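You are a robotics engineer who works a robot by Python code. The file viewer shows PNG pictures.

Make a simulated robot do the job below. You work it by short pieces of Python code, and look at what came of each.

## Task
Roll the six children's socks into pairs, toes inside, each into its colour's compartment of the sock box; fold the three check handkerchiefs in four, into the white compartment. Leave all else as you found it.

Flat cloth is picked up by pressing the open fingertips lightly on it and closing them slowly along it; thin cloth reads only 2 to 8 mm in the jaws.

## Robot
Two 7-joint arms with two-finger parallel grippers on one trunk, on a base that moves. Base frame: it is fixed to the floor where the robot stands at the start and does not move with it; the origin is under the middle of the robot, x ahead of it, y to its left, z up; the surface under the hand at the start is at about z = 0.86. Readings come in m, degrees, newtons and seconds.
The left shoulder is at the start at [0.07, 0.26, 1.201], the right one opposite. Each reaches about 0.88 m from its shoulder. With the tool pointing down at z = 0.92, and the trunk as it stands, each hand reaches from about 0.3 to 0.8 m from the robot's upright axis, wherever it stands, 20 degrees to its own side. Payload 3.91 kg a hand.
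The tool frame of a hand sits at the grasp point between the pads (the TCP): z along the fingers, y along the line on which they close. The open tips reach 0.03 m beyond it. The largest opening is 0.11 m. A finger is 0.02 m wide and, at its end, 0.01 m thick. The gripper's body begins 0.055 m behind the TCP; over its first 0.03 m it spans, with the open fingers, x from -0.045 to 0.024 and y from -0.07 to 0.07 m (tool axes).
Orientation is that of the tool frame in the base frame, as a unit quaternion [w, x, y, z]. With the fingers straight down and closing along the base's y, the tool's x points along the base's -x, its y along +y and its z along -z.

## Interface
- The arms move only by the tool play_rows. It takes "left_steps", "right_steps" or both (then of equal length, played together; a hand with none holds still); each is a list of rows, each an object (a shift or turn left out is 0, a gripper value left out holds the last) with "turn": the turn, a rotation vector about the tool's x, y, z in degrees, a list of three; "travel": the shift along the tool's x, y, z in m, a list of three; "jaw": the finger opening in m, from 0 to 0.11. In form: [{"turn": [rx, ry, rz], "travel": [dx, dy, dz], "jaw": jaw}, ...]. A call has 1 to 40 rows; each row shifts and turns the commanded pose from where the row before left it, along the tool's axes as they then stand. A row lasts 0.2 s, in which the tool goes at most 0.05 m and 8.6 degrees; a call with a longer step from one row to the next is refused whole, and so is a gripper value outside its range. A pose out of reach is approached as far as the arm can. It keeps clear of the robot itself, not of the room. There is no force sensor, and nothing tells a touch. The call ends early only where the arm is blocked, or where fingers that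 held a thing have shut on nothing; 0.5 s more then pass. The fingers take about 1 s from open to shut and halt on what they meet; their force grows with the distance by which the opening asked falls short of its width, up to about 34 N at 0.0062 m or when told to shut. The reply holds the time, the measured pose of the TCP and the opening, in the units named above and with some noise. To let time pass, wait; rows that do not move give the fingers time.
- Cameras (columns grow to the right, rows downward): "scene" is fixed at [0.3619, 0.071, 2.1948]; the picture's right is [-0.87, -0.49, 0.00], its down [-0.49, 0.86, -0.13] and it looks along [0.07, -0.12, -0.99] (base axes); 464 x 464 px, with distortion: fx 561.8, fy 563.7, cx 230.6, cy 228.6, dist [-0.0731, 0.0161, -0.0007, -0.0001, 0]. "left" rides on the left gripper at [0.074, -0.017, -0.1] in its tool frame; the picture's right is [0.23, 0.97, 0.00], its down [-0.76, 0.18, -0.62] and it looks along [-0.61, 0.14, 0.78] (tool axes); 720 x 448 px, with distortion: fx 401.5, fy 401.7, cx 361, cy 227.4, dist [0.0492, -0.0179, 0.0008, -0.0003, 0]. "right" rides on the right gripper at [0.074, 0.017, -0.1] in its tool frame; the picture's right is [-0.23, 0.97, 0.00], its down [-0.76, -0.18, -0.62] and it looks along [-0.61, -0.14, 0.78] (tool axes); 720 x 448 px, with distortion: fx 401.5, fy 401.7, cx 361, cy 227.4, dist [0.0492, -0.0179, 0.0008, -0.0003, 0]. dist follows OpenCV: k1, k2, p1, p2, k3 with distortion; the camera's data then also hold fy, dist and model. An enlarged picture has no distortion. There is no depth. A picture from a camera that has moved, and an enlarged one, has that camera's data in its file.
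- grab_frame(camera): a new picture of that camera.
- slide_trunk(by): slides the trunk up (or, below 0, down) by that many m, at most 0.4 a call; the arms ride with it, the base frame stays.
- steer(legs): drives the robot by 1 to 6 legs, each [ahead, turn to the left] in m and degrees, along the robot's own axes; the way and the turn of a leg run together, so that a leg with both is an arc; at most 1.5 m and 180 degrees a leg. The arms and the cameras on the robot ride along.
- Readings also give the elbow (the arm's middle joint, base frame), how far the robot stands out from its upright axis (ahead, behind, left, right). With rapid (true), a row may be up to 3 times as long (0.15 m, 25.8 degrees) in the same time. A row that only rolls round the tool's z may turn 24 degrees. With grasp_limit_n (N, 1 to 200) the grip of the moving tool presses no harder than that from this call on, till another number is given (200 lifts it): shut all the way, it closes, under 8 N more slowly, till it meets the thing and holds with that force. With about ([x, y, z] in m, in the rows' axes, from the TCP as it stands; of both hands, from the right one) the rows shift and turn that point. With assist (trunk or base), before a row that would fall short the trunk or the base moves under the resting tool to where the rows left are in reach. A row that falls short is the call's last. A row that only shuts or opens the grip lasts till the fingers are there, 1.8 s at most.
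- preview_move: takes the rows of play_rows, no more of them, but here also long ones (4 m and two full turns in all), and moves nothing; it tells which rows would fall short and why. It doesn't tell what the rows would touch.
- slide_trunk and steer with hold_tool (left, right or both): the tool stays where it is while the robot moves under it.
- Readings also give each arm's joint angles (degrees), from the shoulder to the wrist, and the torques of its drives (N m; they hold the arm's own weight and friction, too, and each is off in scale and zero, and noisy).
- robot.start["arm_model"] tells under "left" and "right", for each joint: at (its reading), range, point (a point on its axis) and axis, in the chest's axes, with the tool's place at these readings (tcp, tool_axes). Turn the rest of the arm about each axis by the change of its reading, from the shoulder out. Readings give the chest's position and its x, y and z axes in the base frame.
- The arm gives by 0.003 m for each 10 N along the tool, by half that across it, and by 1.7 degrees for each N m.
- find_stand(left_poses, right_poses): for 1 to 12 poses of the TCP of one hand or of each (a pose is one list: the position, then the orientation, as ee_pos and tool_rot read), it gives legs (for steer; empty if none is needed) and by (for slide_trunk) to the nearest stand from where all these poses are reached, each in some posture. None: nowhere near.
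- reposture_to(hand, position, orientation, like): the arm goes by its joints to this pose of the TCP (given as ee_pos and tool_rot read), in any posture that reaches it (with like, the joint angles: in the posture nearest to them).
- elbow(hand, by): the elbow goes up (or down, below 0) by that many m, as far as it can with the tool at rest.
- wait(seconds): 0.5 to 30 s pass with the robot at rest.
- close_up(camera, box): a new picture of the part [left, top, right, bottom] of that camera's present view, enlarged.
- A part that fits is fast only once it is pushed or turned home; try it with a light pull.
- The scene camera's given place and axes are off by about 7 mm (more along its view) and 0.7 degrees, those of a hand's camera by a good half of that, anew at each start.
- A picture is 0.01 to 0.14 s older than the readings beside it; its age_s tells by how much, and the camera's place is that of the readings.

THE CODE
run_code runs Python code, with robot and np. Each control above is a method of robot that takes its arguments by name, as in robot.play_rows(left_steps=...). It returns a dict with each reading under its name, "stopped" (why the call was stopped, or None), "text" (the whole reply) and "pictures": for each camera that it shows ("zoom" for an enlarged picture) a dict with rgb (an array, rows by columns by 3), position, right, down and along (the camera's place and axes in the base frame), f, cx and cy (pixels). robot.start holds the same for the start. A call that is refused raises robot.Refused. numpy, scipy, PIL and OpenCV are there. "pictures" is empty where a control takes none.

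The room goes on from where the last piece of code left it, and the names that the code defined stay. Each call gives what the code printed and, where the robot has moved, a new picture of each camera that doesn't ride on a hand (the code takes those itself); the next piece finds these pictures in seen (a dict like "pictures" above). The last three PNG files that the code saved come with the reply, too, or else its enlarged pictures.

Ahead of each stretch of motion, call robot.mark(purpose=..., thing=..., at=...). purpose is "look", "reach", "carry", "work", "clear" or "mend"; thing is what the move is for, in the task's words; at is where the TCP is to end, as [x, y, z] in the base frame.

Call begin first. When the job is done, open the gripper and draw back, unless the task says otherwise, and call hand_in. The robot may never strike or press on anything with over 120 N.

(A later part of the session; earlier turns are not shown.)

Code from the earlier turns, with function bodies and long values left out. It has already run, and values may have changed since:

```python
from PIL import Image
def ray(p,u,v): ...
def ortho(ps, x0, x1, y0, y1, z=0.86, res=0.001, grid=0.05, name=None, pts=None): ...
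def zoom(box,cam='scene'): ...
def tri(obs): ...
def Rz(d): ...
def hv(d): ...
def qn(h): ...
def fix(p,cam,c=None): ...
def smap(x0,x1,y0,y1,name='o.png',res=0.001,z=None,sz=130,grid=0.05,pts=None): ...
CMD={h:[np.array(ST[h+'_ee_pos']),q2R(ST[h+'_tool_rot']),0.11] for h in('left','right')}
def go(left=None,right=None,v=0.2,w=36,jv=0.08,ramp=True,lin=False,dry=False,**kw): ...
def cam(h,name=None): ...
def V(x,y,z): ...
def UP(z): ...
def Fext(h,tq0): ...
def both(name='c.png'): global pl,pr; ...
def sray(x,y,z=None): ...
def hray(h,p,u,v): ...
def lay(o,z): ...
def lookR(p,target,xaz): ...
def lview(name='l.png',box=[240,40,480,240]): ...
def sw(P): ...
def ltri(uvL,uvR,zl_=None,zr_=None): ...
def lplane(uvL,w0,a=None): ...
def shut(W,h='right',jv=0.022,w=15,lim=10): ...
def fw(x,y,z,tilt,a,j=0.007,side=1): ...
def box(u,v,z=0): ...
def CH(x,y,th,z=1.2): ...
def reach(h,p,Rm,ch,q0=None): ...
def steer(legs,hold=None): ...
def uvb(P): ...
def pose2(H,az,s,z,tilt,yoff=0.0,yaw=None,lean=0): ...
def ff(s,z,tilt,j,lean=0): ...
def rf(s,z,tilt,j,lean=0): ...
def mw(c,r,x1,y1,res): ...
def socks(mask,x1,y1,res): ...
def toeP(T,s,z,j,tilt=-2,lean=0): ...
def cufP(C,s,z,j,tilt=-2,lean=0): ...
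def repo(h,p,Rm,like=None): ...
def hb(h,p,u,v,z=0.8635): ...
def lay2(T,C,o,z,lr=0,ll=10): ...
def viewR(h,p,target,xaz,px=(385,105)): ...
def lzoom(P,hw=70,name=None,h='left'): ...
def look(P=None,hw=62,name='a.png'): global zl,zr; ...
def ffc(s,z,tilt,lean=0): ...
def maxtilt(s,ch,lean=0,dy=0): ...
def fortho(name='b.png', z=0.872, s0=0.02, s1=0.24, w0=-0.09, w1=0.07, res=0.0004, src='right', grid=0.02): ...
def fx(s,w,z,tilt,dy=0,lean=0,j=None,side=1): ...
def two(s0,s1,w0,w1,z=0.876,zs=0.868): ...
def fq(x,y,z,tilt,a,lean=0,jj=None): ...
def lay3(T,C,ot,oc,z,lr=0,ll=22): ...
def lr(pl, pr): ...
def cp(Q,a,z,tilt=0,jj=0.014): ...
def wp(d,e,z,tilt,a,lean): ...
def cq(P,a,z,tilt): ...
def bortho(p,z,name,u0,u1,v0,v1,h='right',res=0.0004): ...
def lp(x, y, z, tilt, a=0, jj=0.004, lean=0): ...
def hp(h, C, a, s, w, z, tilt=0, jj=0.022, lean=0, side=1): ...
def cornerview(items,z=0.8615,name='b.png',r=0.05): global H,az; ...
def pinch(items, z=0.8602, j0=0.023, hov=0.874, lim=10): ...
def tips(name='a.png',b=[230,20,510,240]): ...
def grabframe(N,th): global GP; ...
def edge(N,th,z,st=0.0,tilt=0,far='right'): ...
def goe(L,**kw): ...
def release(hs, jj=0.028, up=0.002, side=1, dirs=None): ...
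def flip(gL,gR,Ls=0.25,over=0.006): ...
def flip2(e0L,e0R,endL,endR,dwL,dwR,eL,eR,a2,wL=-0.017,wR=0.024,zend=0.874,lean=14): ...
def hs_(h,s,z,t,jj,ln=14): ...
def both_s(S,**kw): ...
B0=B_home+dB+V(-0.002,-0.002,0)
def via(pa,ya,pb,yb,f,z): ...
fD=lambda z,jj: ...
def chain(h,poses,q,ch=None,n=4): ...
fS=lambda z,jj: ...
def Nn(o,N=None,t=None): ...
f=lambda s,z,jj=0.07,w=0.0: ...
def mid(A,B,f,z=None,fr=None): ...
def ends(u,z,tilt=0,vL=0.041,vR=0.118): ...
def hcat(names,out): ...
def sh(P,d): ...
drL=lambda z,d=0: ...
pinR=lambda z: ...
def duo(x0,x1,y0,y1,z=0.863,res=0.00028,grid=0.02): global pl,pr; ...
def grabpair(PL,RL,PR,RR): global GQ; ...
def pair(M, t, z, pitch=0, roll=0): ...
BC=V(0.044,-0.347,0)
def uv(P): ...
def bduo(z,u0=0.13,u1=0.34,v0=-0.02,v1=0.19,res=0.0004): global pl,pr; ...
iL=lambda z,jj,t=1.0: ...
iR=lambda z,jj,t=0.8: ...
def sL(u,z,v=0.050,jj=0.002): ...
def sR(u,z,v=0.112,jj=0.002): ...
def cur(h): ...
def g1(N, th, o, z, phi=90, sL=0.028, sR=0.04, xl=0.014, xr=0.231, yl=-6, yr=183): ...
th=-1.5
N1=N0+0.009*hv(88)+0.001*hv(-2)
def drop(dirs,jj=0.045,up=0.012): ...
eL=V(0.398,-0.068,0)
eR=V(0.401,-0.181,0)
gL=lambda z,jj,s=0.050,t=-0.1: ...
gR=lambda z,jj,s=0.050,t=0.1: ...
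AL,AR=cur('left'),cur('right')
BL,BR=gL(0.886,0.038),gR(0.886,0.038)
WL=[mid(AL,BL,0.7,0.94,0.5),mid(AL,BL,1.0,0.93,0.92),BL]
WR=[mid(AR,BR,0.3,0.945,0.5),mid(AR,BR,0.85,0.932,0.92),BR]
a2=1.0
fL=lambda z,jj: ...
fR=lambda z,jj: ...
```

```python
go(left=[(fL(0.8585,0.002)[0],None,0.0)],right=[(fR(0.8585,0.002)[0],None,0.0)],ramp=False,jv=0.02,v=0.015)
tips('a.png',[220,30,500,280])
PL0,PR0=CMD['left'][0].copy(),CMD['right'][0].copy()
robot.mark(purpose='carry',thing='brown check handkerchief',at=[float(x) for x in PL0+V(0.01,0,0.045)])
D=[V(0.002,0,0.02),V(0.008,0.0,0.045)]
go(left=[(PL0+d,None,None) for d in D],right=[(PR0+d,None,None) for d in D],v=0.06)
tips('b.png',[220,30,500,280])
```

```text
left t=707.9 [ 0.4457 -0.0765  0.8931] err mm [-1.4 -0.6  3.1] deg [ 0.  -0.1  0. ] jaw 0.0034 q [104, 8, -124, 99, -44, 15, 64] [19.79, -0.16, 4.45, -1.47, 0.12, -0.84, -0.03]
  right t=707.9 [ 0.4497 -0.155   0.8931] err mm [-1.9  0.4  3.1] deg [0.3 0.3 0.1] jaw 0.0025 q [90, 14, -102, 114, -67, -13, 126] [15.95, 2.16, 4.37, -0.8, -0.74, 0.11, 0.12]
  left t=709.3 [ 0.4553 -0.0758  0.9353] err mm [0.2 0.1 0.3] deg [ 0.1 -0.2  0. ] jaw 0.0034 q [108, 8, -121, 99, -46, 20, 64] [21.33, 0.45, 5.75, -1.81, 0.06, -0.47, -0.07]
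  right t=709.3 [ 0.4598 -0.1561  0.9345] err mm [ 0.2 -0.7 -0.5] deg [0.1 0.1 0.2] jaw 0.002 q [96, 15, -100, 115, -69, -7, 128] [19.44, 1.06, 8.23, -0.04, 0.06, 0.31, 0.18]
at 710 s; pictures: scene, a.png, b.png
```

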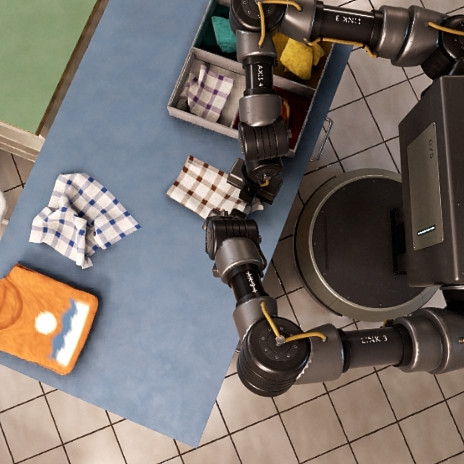

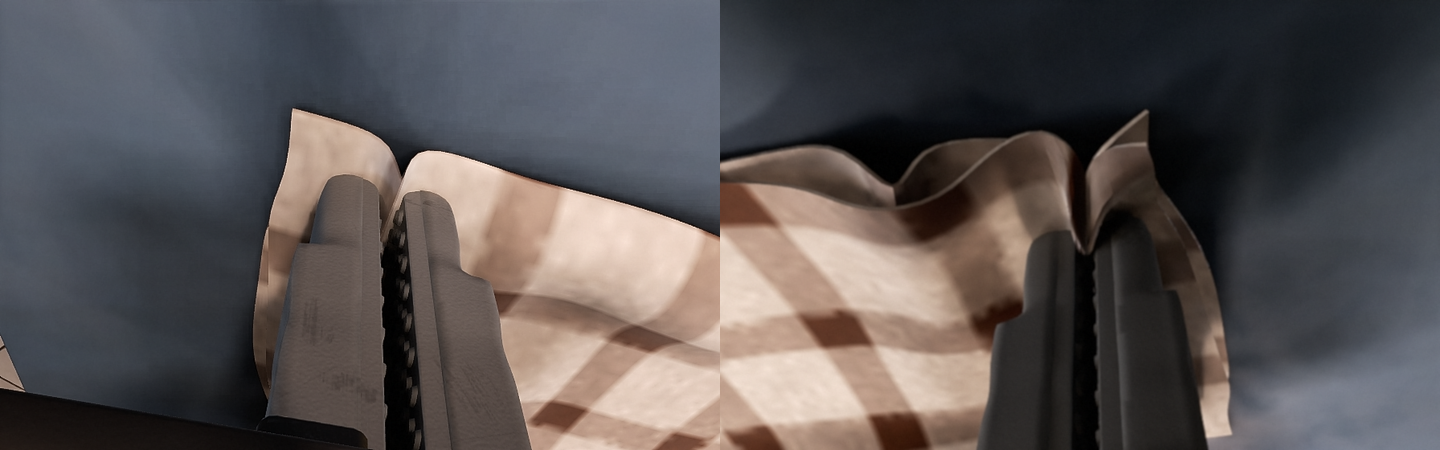

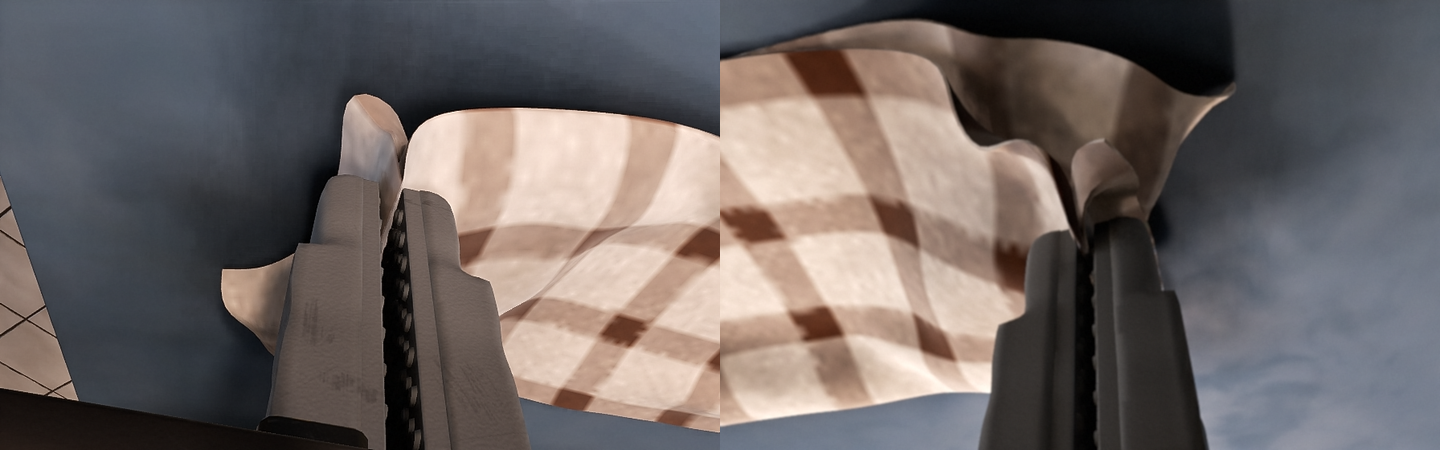

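```python
robot.mark(purpose='mend',thing='brown check handkerchief',at=[float(x) for x in PR0+UP(0.02)])
D=[V(0.006,0,0.022),V(0.005,0,0.006)]
go(left=[(PL0+d,None,None) for d in D],right=[(PR0+d,None,None) for d in D],v=0.06,quiet=True)
tips('a.png',[220,30,500,280])
CMD['right'][2]=0.002
go(right=[sh(fR(0.868,0.03),V(0.007,0,0)),sh(fR(0.884,0.044),V(0.014,0,0))],jv=0.06,ramp=False,v=0.06)
tips('c.png',[220,30,500,280]);pr=cam('right');ortho([fix(pr,'right')],0.38,0.50,-0.21,-0.09,z=0.862,res=0.0002,grid=0.01,name='b.png')
```

```text
right t=714.3 [ 0.4444 -0.1568  0.9151] err mm [-0.2 -1.1 -0.4] deg [0.1 0.1 0.2] jaw 0.044 q [93, 13, -100, 116, -69, -10, 130] [18.45, 1.3, 7.87, -1.35, 0.36, 0.01, 0.07]
at 715 s; pictures: scene, a.png, c.png, b.png
```

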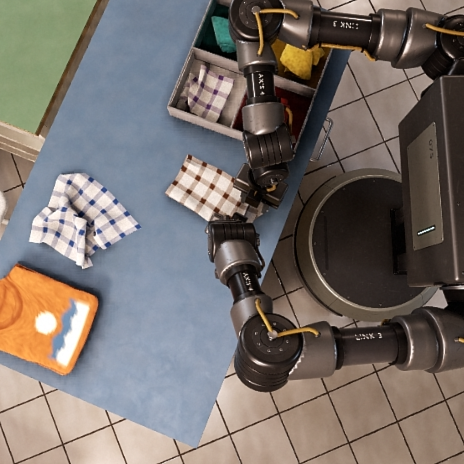

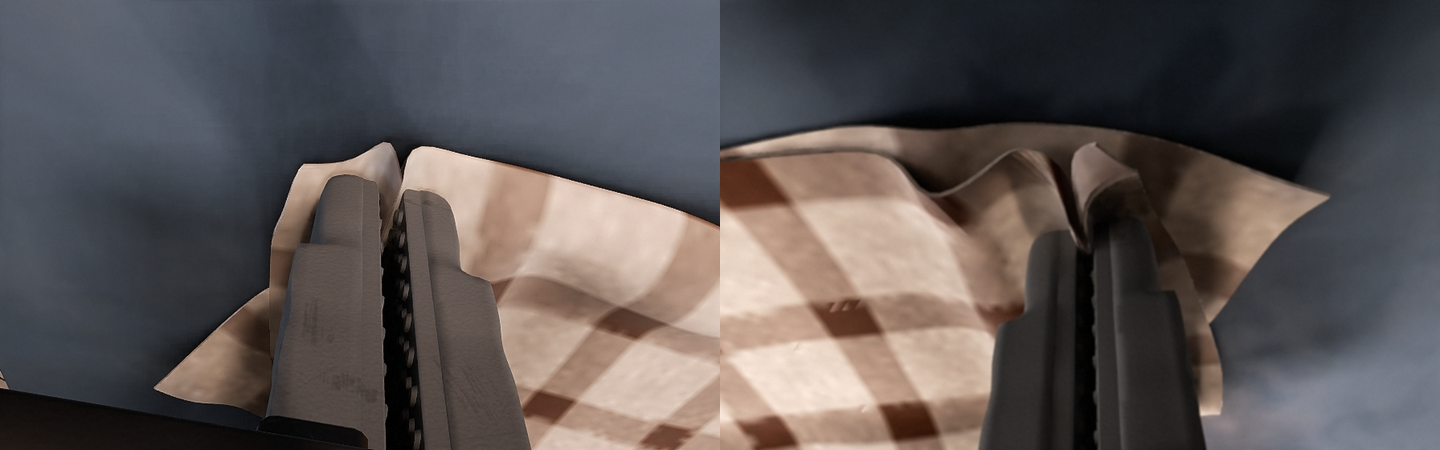

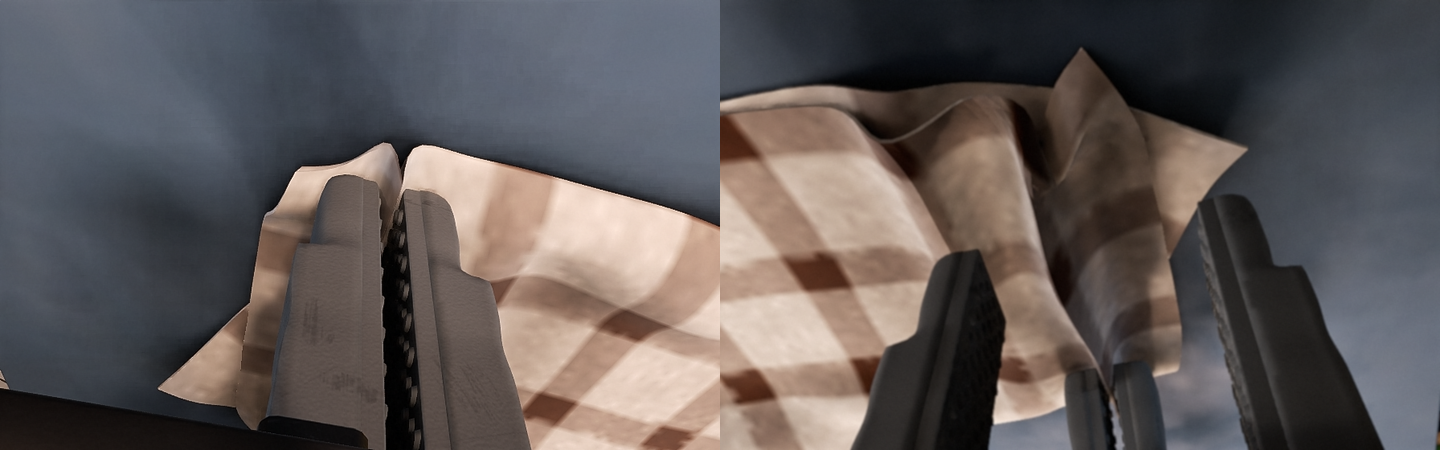

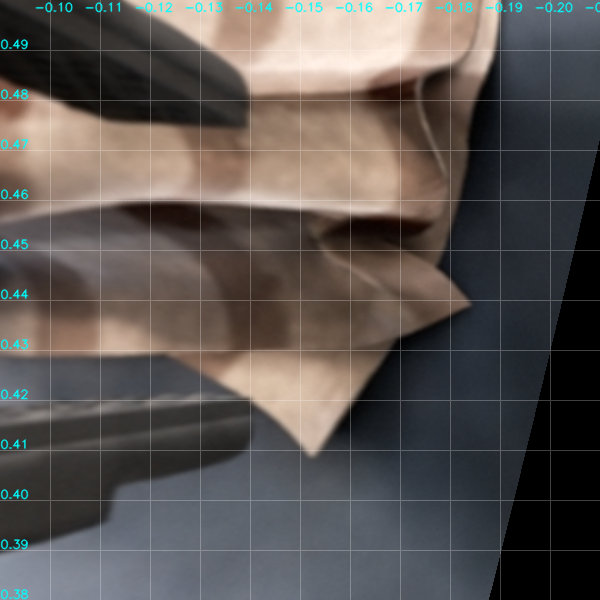

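```python
zl=zoom([220,30,500,280],'left');zr=zoom([220,30,500,280],'right')
print(tri([hray('left',zl,158,390),hray('right',zr,1247-720,148)]))
print('top flap pt',tri([hray('left',zl,240,400),hray('right',zr,1150-720,170)]))
for h in CMD: print(h,(CMD[h][0]+0.03*CMD[h][1][:,2]).round(4))
```

```text
(array([ 0.40967694, -0.15544508,  0.86574463]), [0.00030799266743636994, 0.0003079926674362697])
top flap pt (array([ 0.43110874, -0.15430615,  0.86491833]), [0.0008345405481131505, 0.0008345405481130743])
left [ 0.4523 -0.0831  0.8669]
right [ 0.4444 -0.1485  0.8864]
at 715 s; pictures: 2541_zoom.png, 2542_zoom.png
```

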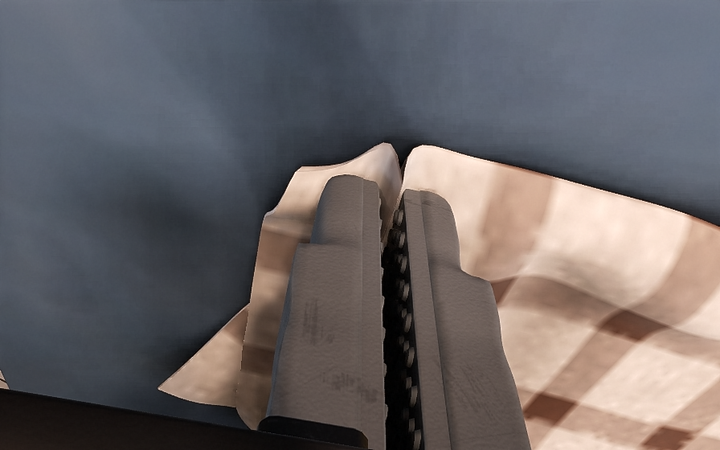

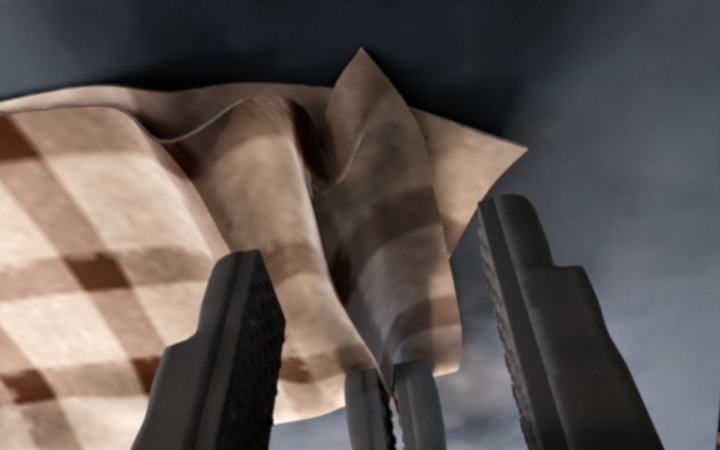

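```python
def cR(x,z,jj,t): return hp('right',V(x,-0.147,0),a2,0,0,z+0.0024,t,jj,14,0)
robot.mark(purpose='mend',thing='brown check handkerchief',at=[float(x) for x in cR(0.455,0.857,0.002,0)[0]])
go(right=[cR(0.446,0.876,0.042,-0.5),cR(0.446,0.857,0.042,-0.5)],v=0.05)
go(right=[cR(0.4515,0.857,0.017,-1.0)],jv=0.022,ramp=False,lin=True)
tips('a.png',[220,30,500,280])
```

```text
right t=715.8 [ 0.4457 -0.155   0.8928] err mm [-0.2 -0.7  4.3] deg [0.1 0.  0.2] jaw 0.0409 q [91, 13, -102, 114, -68, -14, 128] [15.06, 0.86, 3.92, -0.93, 0.01, 0.38, 0.11]
  right t=718.0 [ 0.4503 -0.154   0.8928] err mm [-0.8  0.3  4.3] deg [0.2 0.3 0.3] jaw 0.0174 q [91, 13, -102, 114, -68, -13, 127] [14.79, 2.48, 3.82, -1.43, -0.28, 0.08, 0.22]
at 719 s; pictures: scene, a.png
```

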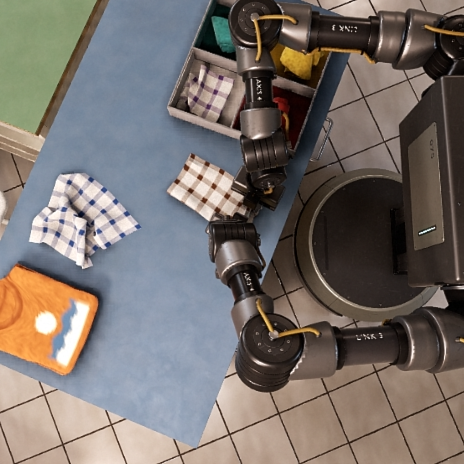

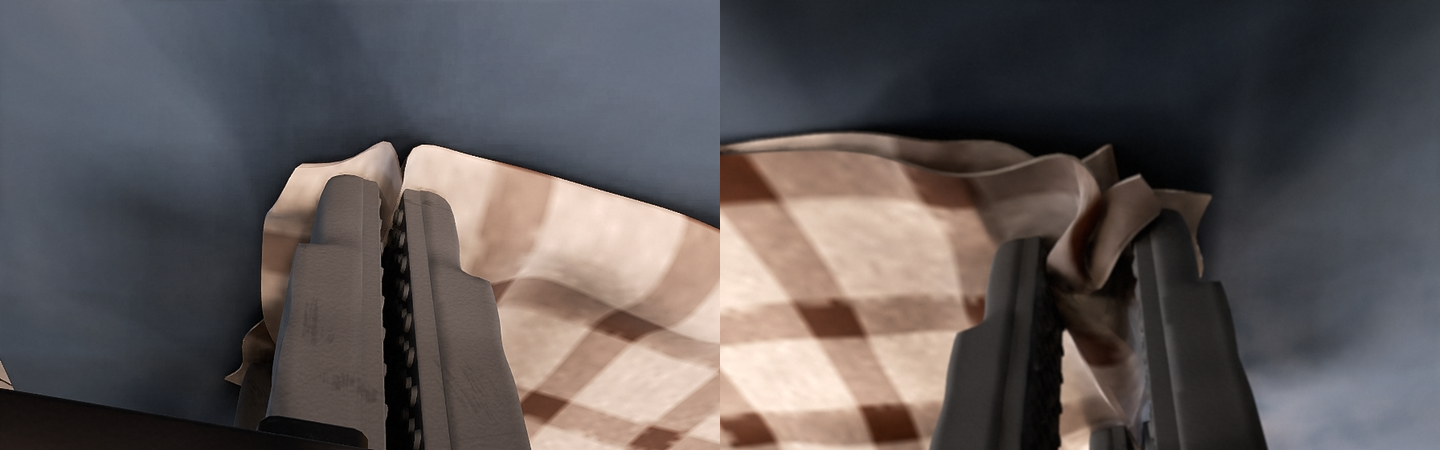

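```python
go(right=[(cR(0.4545,0.8572,0.002,-1.7)[0],cR(0.4545,0.8572,0.002,-1.7)[1],0.0)],ramp=False,jv=0.02,v=0.015)
tips('a.png',[220,30,500,280])
PR0=cR(0.4545,0.8585,0.002,0);PL0=(CMD['left'][0]-UP(0.006),CMD['left'][1])
robot.mark(purpose='carry',thing='brown check handkerchief',at=[float(x) for x in PL0[0]+V(0.01,0,0.045)])
D=[V(0.002,0,0.02),V(0.008,0.0,0.045)]
go(left=[(PL0[0]+d,None,None) for d in D],right=[(PR0[0]+d,PR0[1],None) for d in D],v=0.06)
tips('b.png',[220,30,500,280])
```

```text
right t=721.3 [ 0.4522 -0.1542  0.893 ] err mm [-1.6  0.1  4.3] deg [0.2 0.3 0.4] jaw 0.0042 q [91, 13, -102, 114, -68, -14, 127] [15.55, 2.65, 4.03, -1.51, -0.51, 0.14, 0.16]
  left t=723.0 [ 0.4601 -0.0748  0.9354] err mm [0.  1.1 0.4] deg [ 0.1 -0.2  0. ] jaw 0.0034 q [108, 8, -122, 98, -46, 20, 64] [21.79, 0.35, 5.89, -1.58, 0.24, -0.43, -0.03]
  right t=723.0 [ 0.4625 -0.1542  0.9345] err mm [-0.1  0.1 -0.5] deg [-0.  0. -0.] jaw 0.0025 q [96, 15, -100, 114, -69, -7, 128] [18.91, 1.09, 8.05, -0.88, 0.26, -0.01, 0.22]
at 724 s; pictures: scene, a.png, b.png
```

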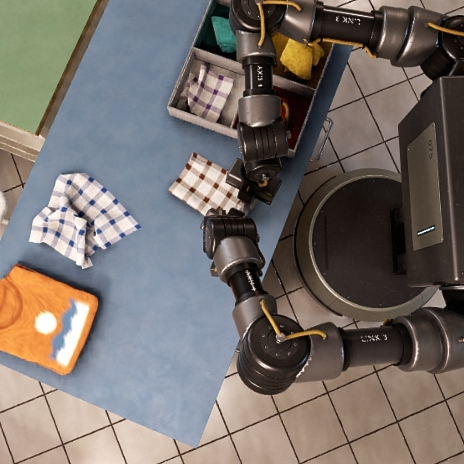

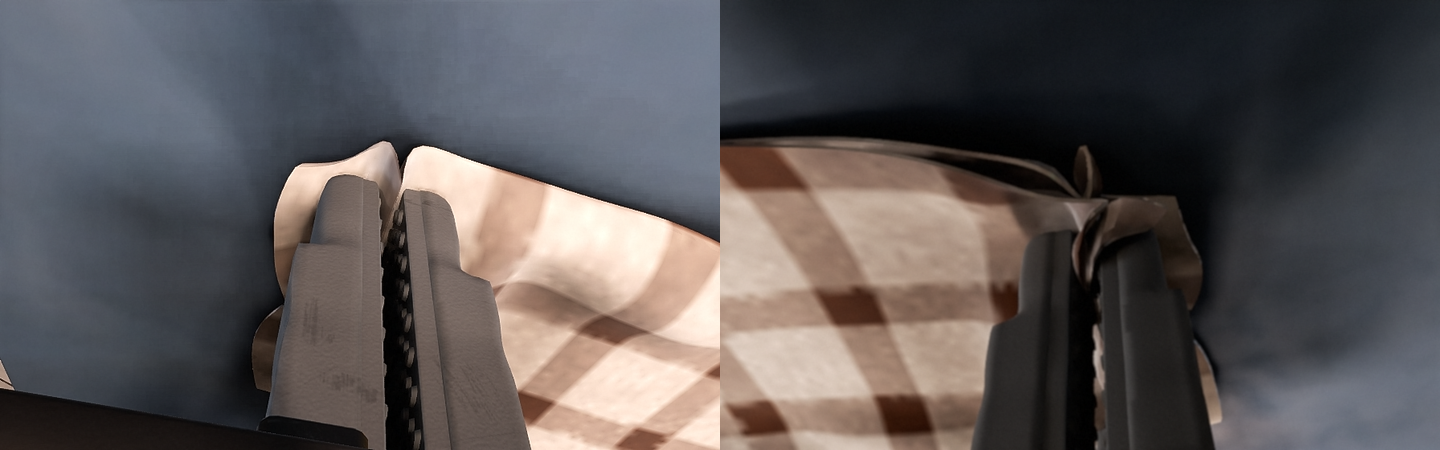

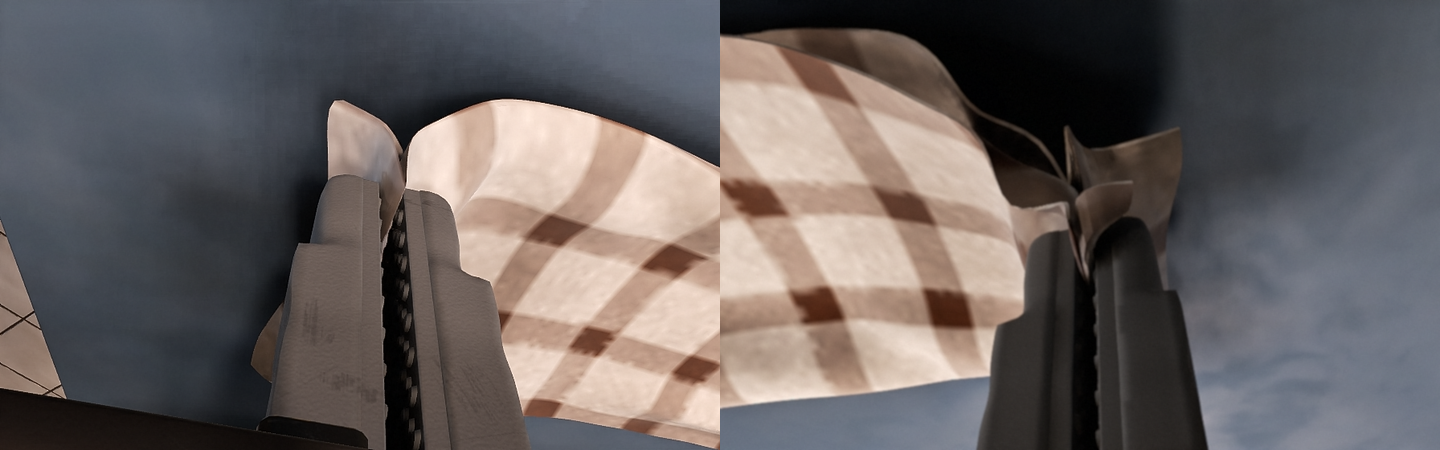

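```python
D=[V(0.024,0.0,0.085)]
go(left=[(PL0[0]+d,None,None) for d in D],right=[(PR0[0]+d,PR0[1],None) for d in D],v=0.06)
tips('b.png',[220,0,500,250]);both()
```

```text
left t=725.5 [ 0.4757 -0.0751  0.9754] err mm [-0.4  0.8  0.4] deg [ 0.1 -0.2  0. ] jaw 0.0034 q [112, 7, -120, 95, -48, 26, 63] [22.15, 0.39, 6.27, -2.14, 0.27, -0.23, -0.03]
  right t=725.5 [ 0.4787 -0.1539  0.9741] err mm [ 0.1  0.4 -0.9] deg [-0.  0. -0.] jaw 0.0025 q [100, 16, -97, 114, -71, -1, 126] [19.69, 0.69, 8.25, -1.58, 0.4, 0.02, 0.16]
at 728 s; pictures: scene, b.png, c.png
```

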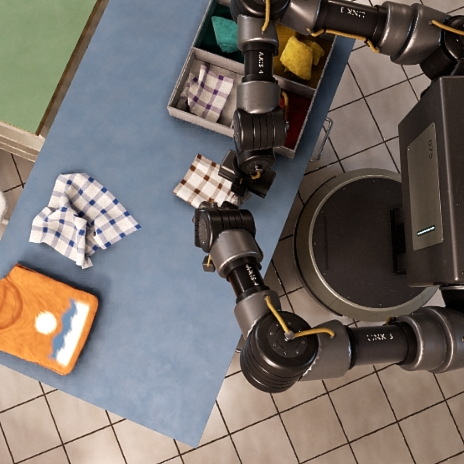

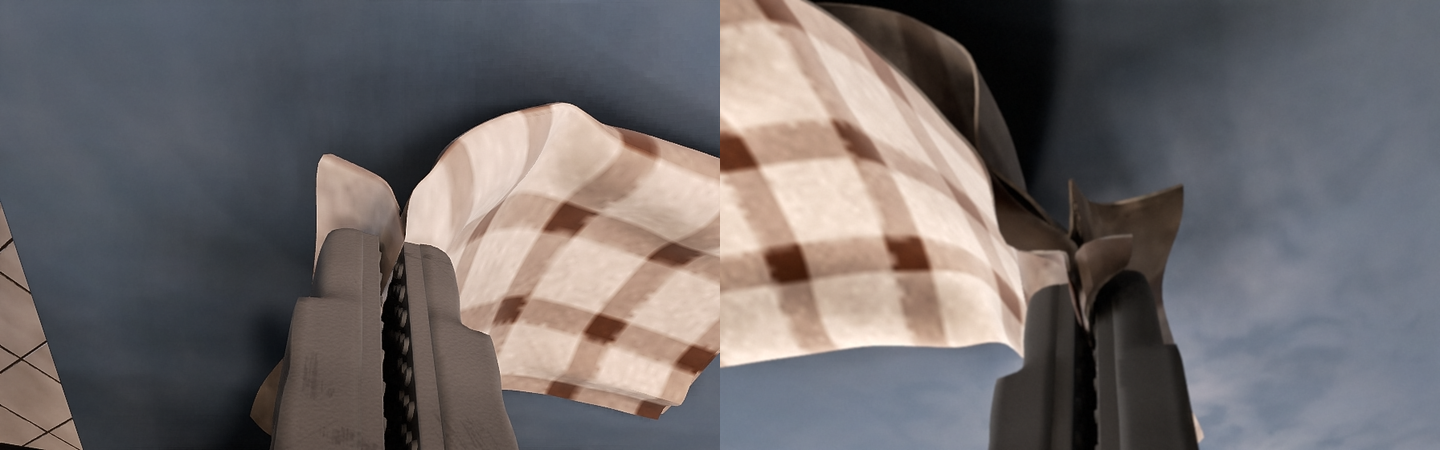

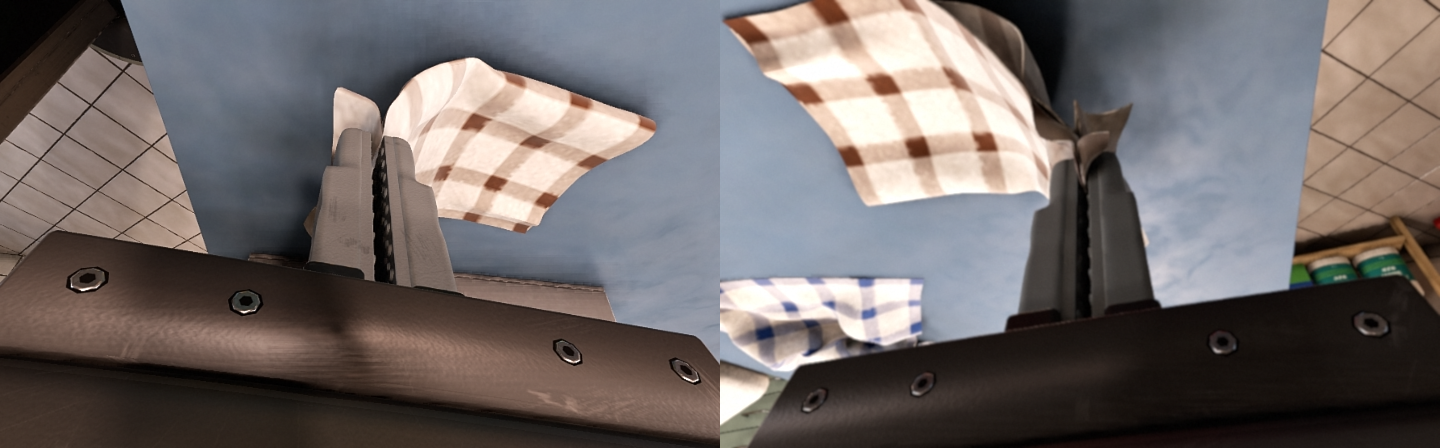

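```python
smap(0.40,0.68,-0.26,0.0,'o.png',res=0.0005,sz=80,z=0.864,grid=0.02)
z=zoom([160,50,250,140]);Image.fromarray(z['rgb']).save('a.png')
zs=fix(z,'scene');Rb=Rz(-8.2);q=dict(zs);q['position']=Rb@(q['position']-B0)
for k in('right','down','along'):q[k]=Rb@q[k]
ortho([q],0.14,0.34,-0.19,0.01,z=0.875,res=0.0004,grid=0.02,name='b.png');hcat(['a.png','b.png'],'b.png')
```

```text
at 731 s; pictures: o.png, b.png
```

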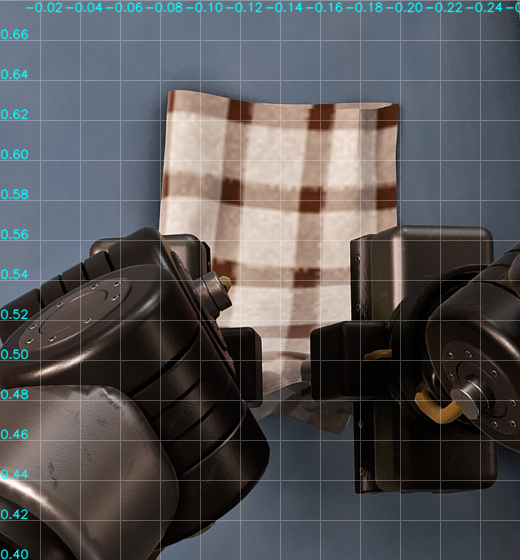

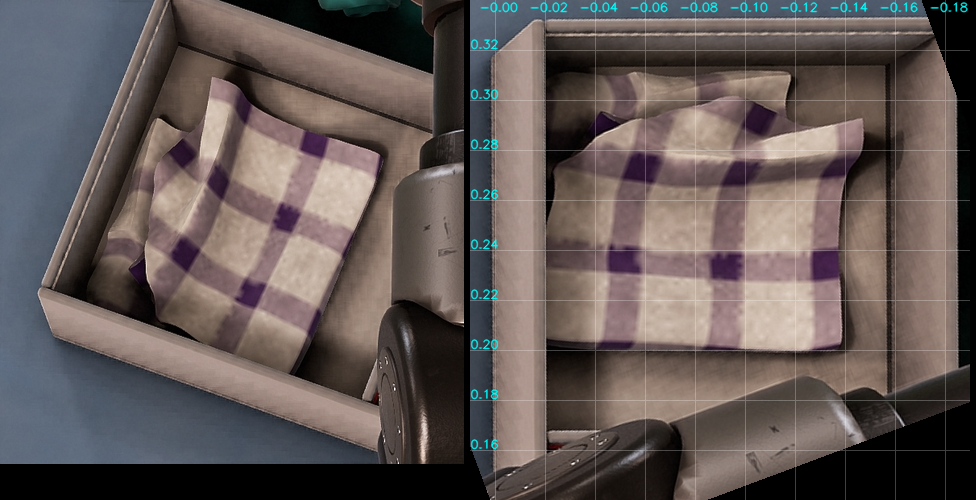

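```python
M0,t0=grabpair(PL0[0],PL0[1],PR0[0],PR0[1])
turn=-26.5;vM=0.068
Mb=box(0.22,vM);Mpre=BC+Rz(-turn)@(Mb-BC);print(Mb,Mpre)
L=[pair(M0+V(0.055,0.003,0),t0,1.01,0,3),pair(M0+V(0.085,0.015,0),t0+8,1.09,0,6),pair((M0+V(0.1,0.02,0)+Mpre)/2,t0+22,1.13,0,6),pair(Mpre,8.2-turn,1.142,-2,6)]
robot.mark(purpose='carry',thing='brown check handkerchief',at=[float(Mb[0]),float(Mb[1]),1.17])
goe(L,v=0.11,w=25)
both('a.png')
steer([[0,turn]])
both()
z=zoom([160,40,280,160]);Image.fromarray(z['rgb']).save('b.png')
```

```text
mid [ 0.4534 -0.1151  0.8609] th 2.0 sep 0.0639
[ 0.64759376 -0.32998776  0.        ] [ 0.57658598 -0.06245294  0.        ]
  left t=734.5 [ 0.5533 -0.0302  1.175 ] err mm [-0.3  0.7  0.6] deg [ 0.1 -0.2 -0.2] jaw 0.0034 q [126, 2, -116, 69, -63, 44, 78] [22.63, 2.5, 4.93, -3.88, 0.44, -0.45, -0.08]
  right t=734.5 [ 0.5985 -0.0961  1.167 ] err mm [ 0.6 -0.9 -0.7] deg [ 0.2 -0.1  0. ] jaw 0.0025 q [124, 6, -114, 68, -69, 44, 63] [21.15, 3.21, 5.68, -4.76, 0.61, 0.11, 0.26]
steer None [0.0475, -0.3475, 3.4] [0.0446, -0.3456, 1.2021]
  left t=737.8 [ 0.6407 -0.2846  1.1747] err mm [  87.1 -253.7    0.3] deg [ -0.1  -0.3 -26.3] jaw 0.0034 q [126, 2, -116, 69, -63, 44, 78] 
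  right t=737.8 [ 0.6523 -0.3629  1.1666] err mm [  54.4 -267.7   -1.1] deg [  0.1  -0.1 -26. ] jaw 0.0025 q [124, 6, -114, 68, -69, 44, 63]
at 739 s; pictures: scene, a.png, c.png, b.png
```

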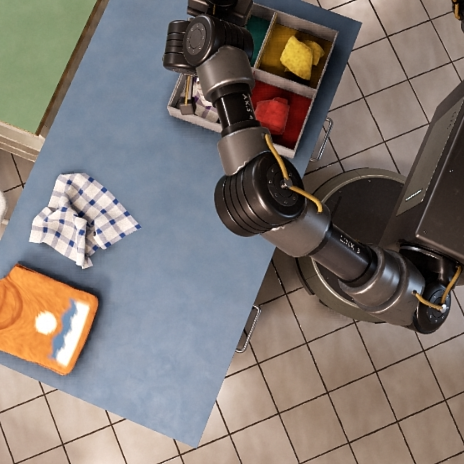

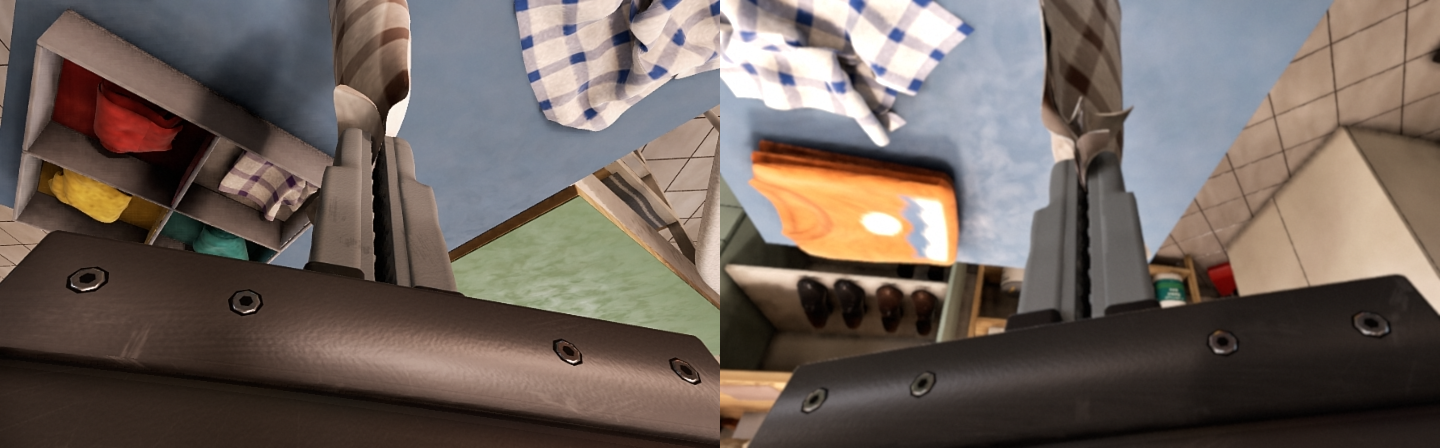

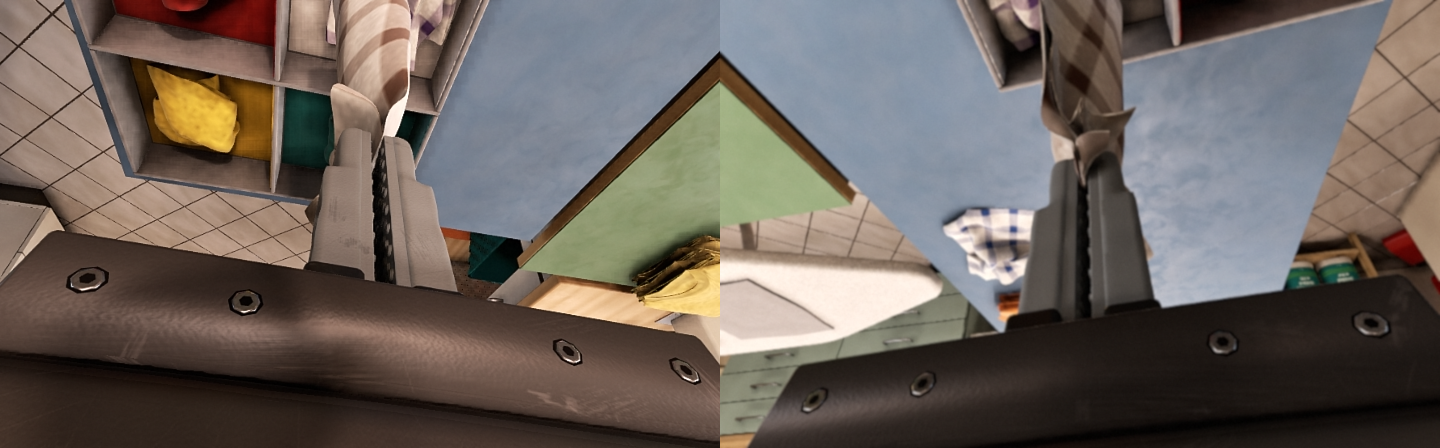

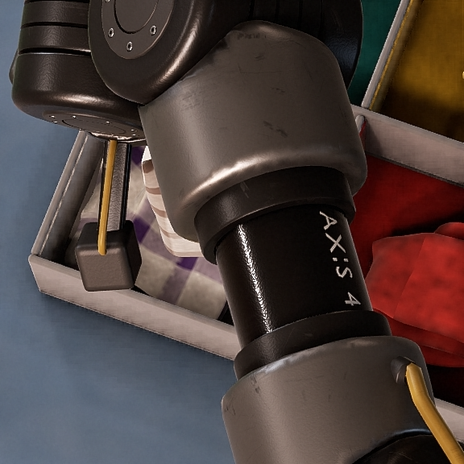

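```python
zs=fix(z,'scene')
for px in[(176,255),(203,256)]:
    o,d=zs['position'],ray(zs,*px);print(uv(o+d*(0.943-o[2])/d[2]))
for h in CMD: print(h,uv(CMD[h][0]+0.03*CMD[h][1][:,2]))
tips('a.png',[250,0,490,200]);bduo(0.96,0.14,0.32,-0.04,0.2)
```

```text
[0.2315 0.0294 0.943 ]
[0.216  0.0345 0.943 ]
left [0.2207 0.0294 1.1456]
right [0.2211 0.0939 1.1375]
at 739 s; pictures: a.png, b.png
```

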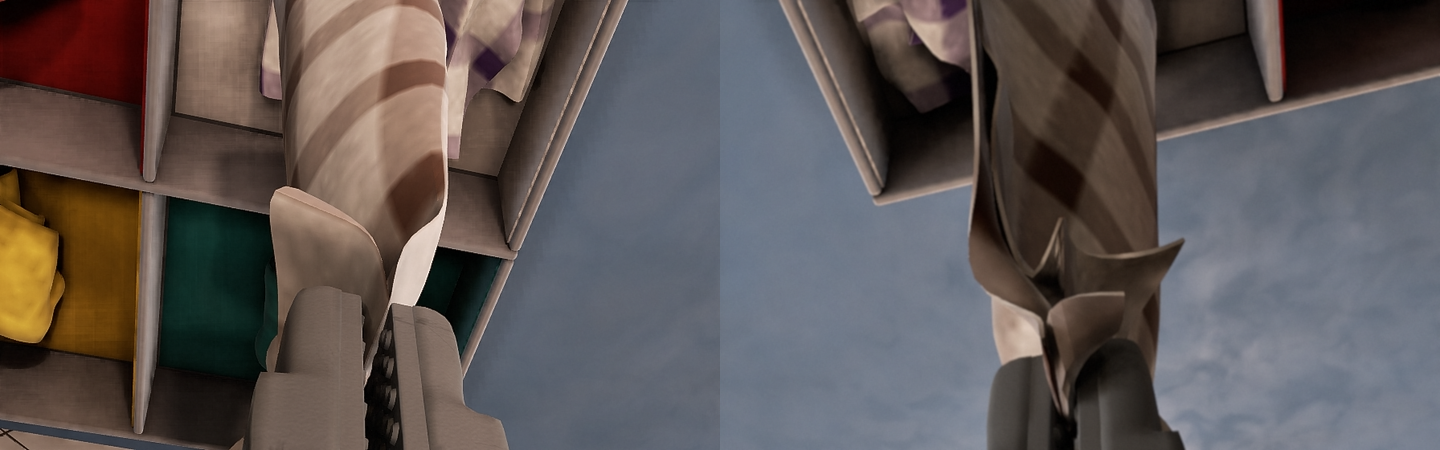

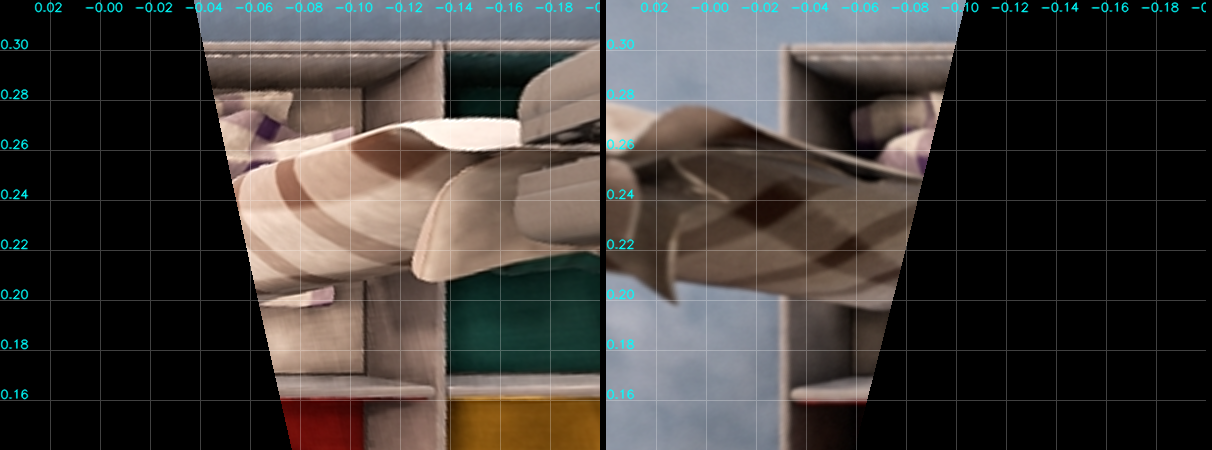

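```python
vM=0.068
L=[pair(box(0.208,vM),8.2,1.11,-1,6),pair(box(0.19,vM),8.2,1.08,0,6),pair(box(0.19,vM),8.2,1.062,0,6),pair(box(0.22,vM),8.2,1.04,-2,6),pair(box(0.256,vM),8.2,1.003,-4,6)]
robot.mark(purpose='work',thing='brown check handkerchief',at=[float(x) for x in L[-1]['left'][0]])
goe(L,v=0.06,w=25)
both();bduo(0.875)
z=zoom([165,60,255,150]);Image.fromarray(z['rgb']).save('a.png')
```

```text
left t=742.8 [ 0.6757 -0.288   1.0358] err mm [-0.  -1.5  0.4] deg [ 0.1  0.2 -0.1] jaw 0.0034 q [112, 1, -119, 68, -55, 31, 78] [24.18, 2.01, 5.72, -3.16, 0.43, -0.5, 0.01]
  right t=742.8 [ 0.6864 -0.3655  1.0288] err mm [-0.3 -1.7  0.1] deg [-0.1 -0.1  0.1] jaw 0.0025 q [109, 7, -114, 68, -61, 29, 63] [23.04, 2.23, 7.1, -3.84, 0.6, 0.12, 0.31]
at 743 s; pictures: scene, c.png, b.png, a.png
```

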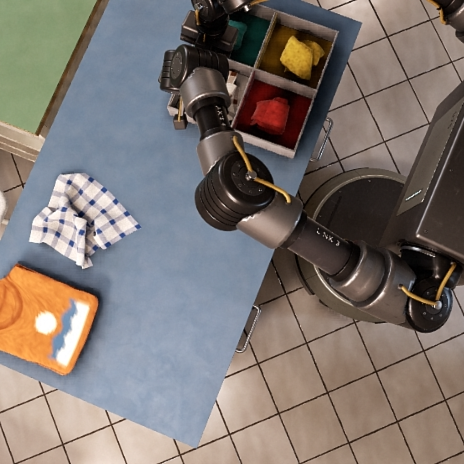

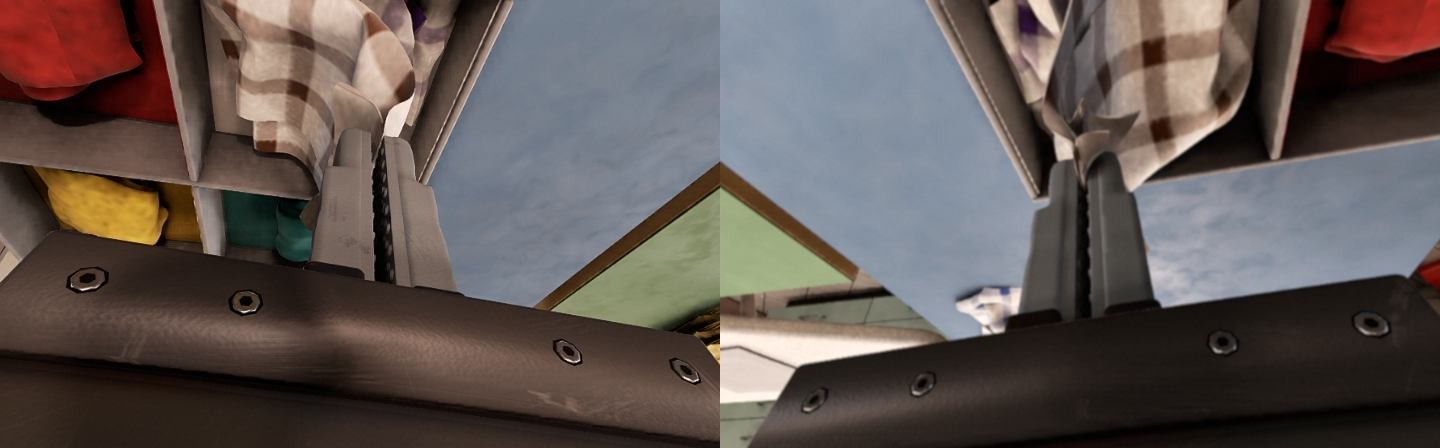

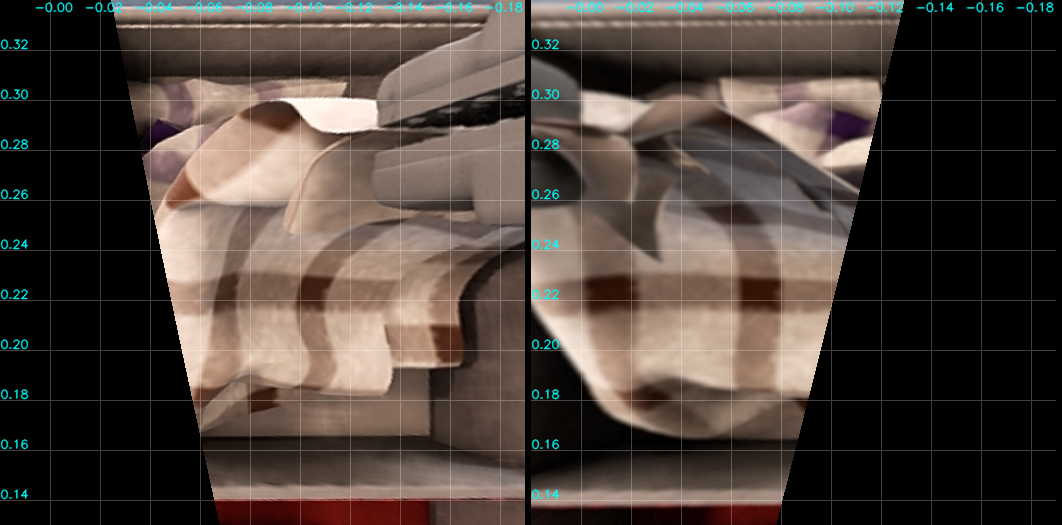

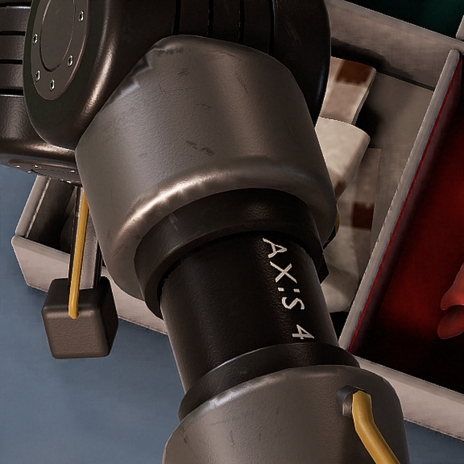

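```python
zl=zoom([190,0,430,200],'left');zr=zoom([330,0,570,200],'right')
Image.fromarray(np.hstack([zl['rgb'],zr['rgb']])).save('a.png')
z=zoom([215,62,255,122]);Image.fromarray(z['rgb']).save('b.png');print(z['rgb'].shape)
```

```text
(464, 464, 3)
at 743 s; pictures: a.png, b.png
```

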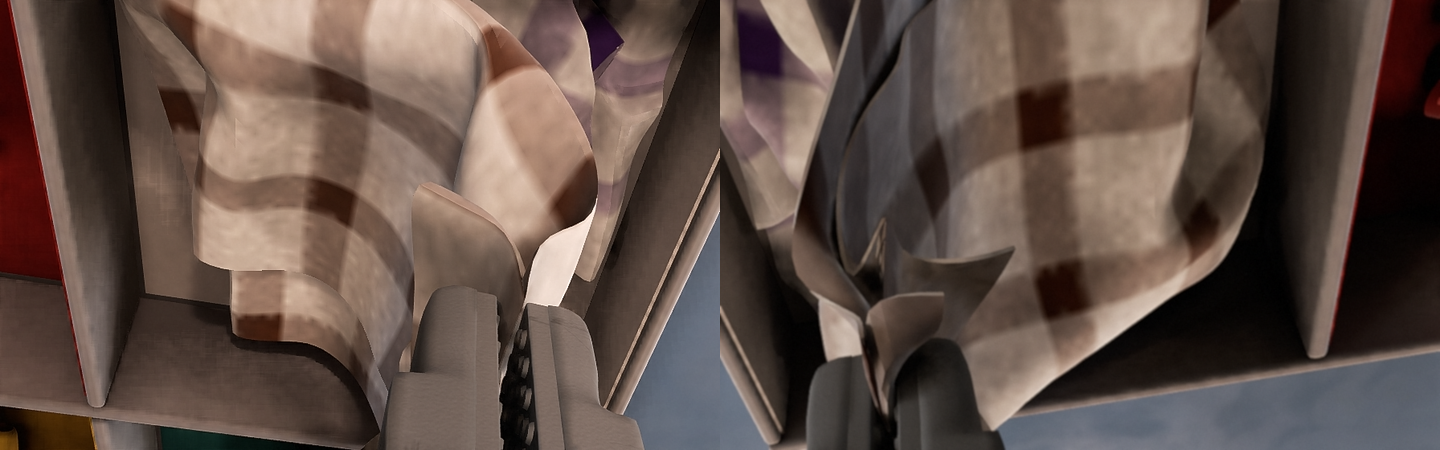

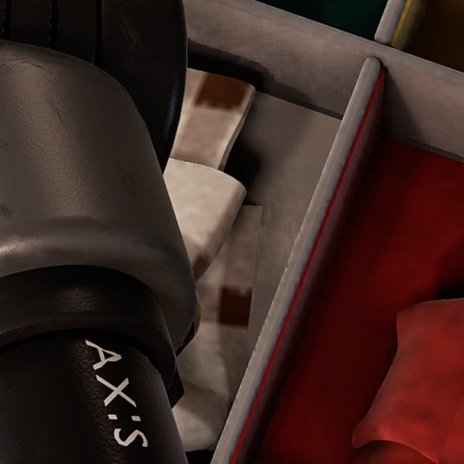

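```python
robot.mark(purpose='mend',thing='brown check handkerchief',at=[float(x) for x in pair(box(0.262,vM),8.2,1.048,-4,6)['left'][0]])
goe([pair(box(0.262,vM),8.2,1.048,-4,6)],v=0.05,w=25)
both();bduo(0.875)
z=zoom([205,55,265,125]);Image.fromarray(z['rgb']).save('a.png')
```

```text
left t=744.7 [ 0.6817 -0.2865  1.0804] err mm [ 0.  -0.9  0. ] deg [0.1 0.3 0.1] jaw 0.0034 q [116, 0, -119, 64, -58, 37, 75] [23.59, 1.55, 5.27, -3.38, 0.5, -0.49, 0.04]
  right t=744.7 [ 0.6921 -0.3642  1.074 ] err mm [-0.5 -1.3  0.3] deg [-0.1 -0.1  0.1] jaw 0.0025 q [114, 5, -116, 64, -63, 36, 62] [23.23, 3.17, 6.64, -4.43, 0.46, 0.11, 0.26]
at 745 s; pictures: scene, c.png, b.png, a.png
```

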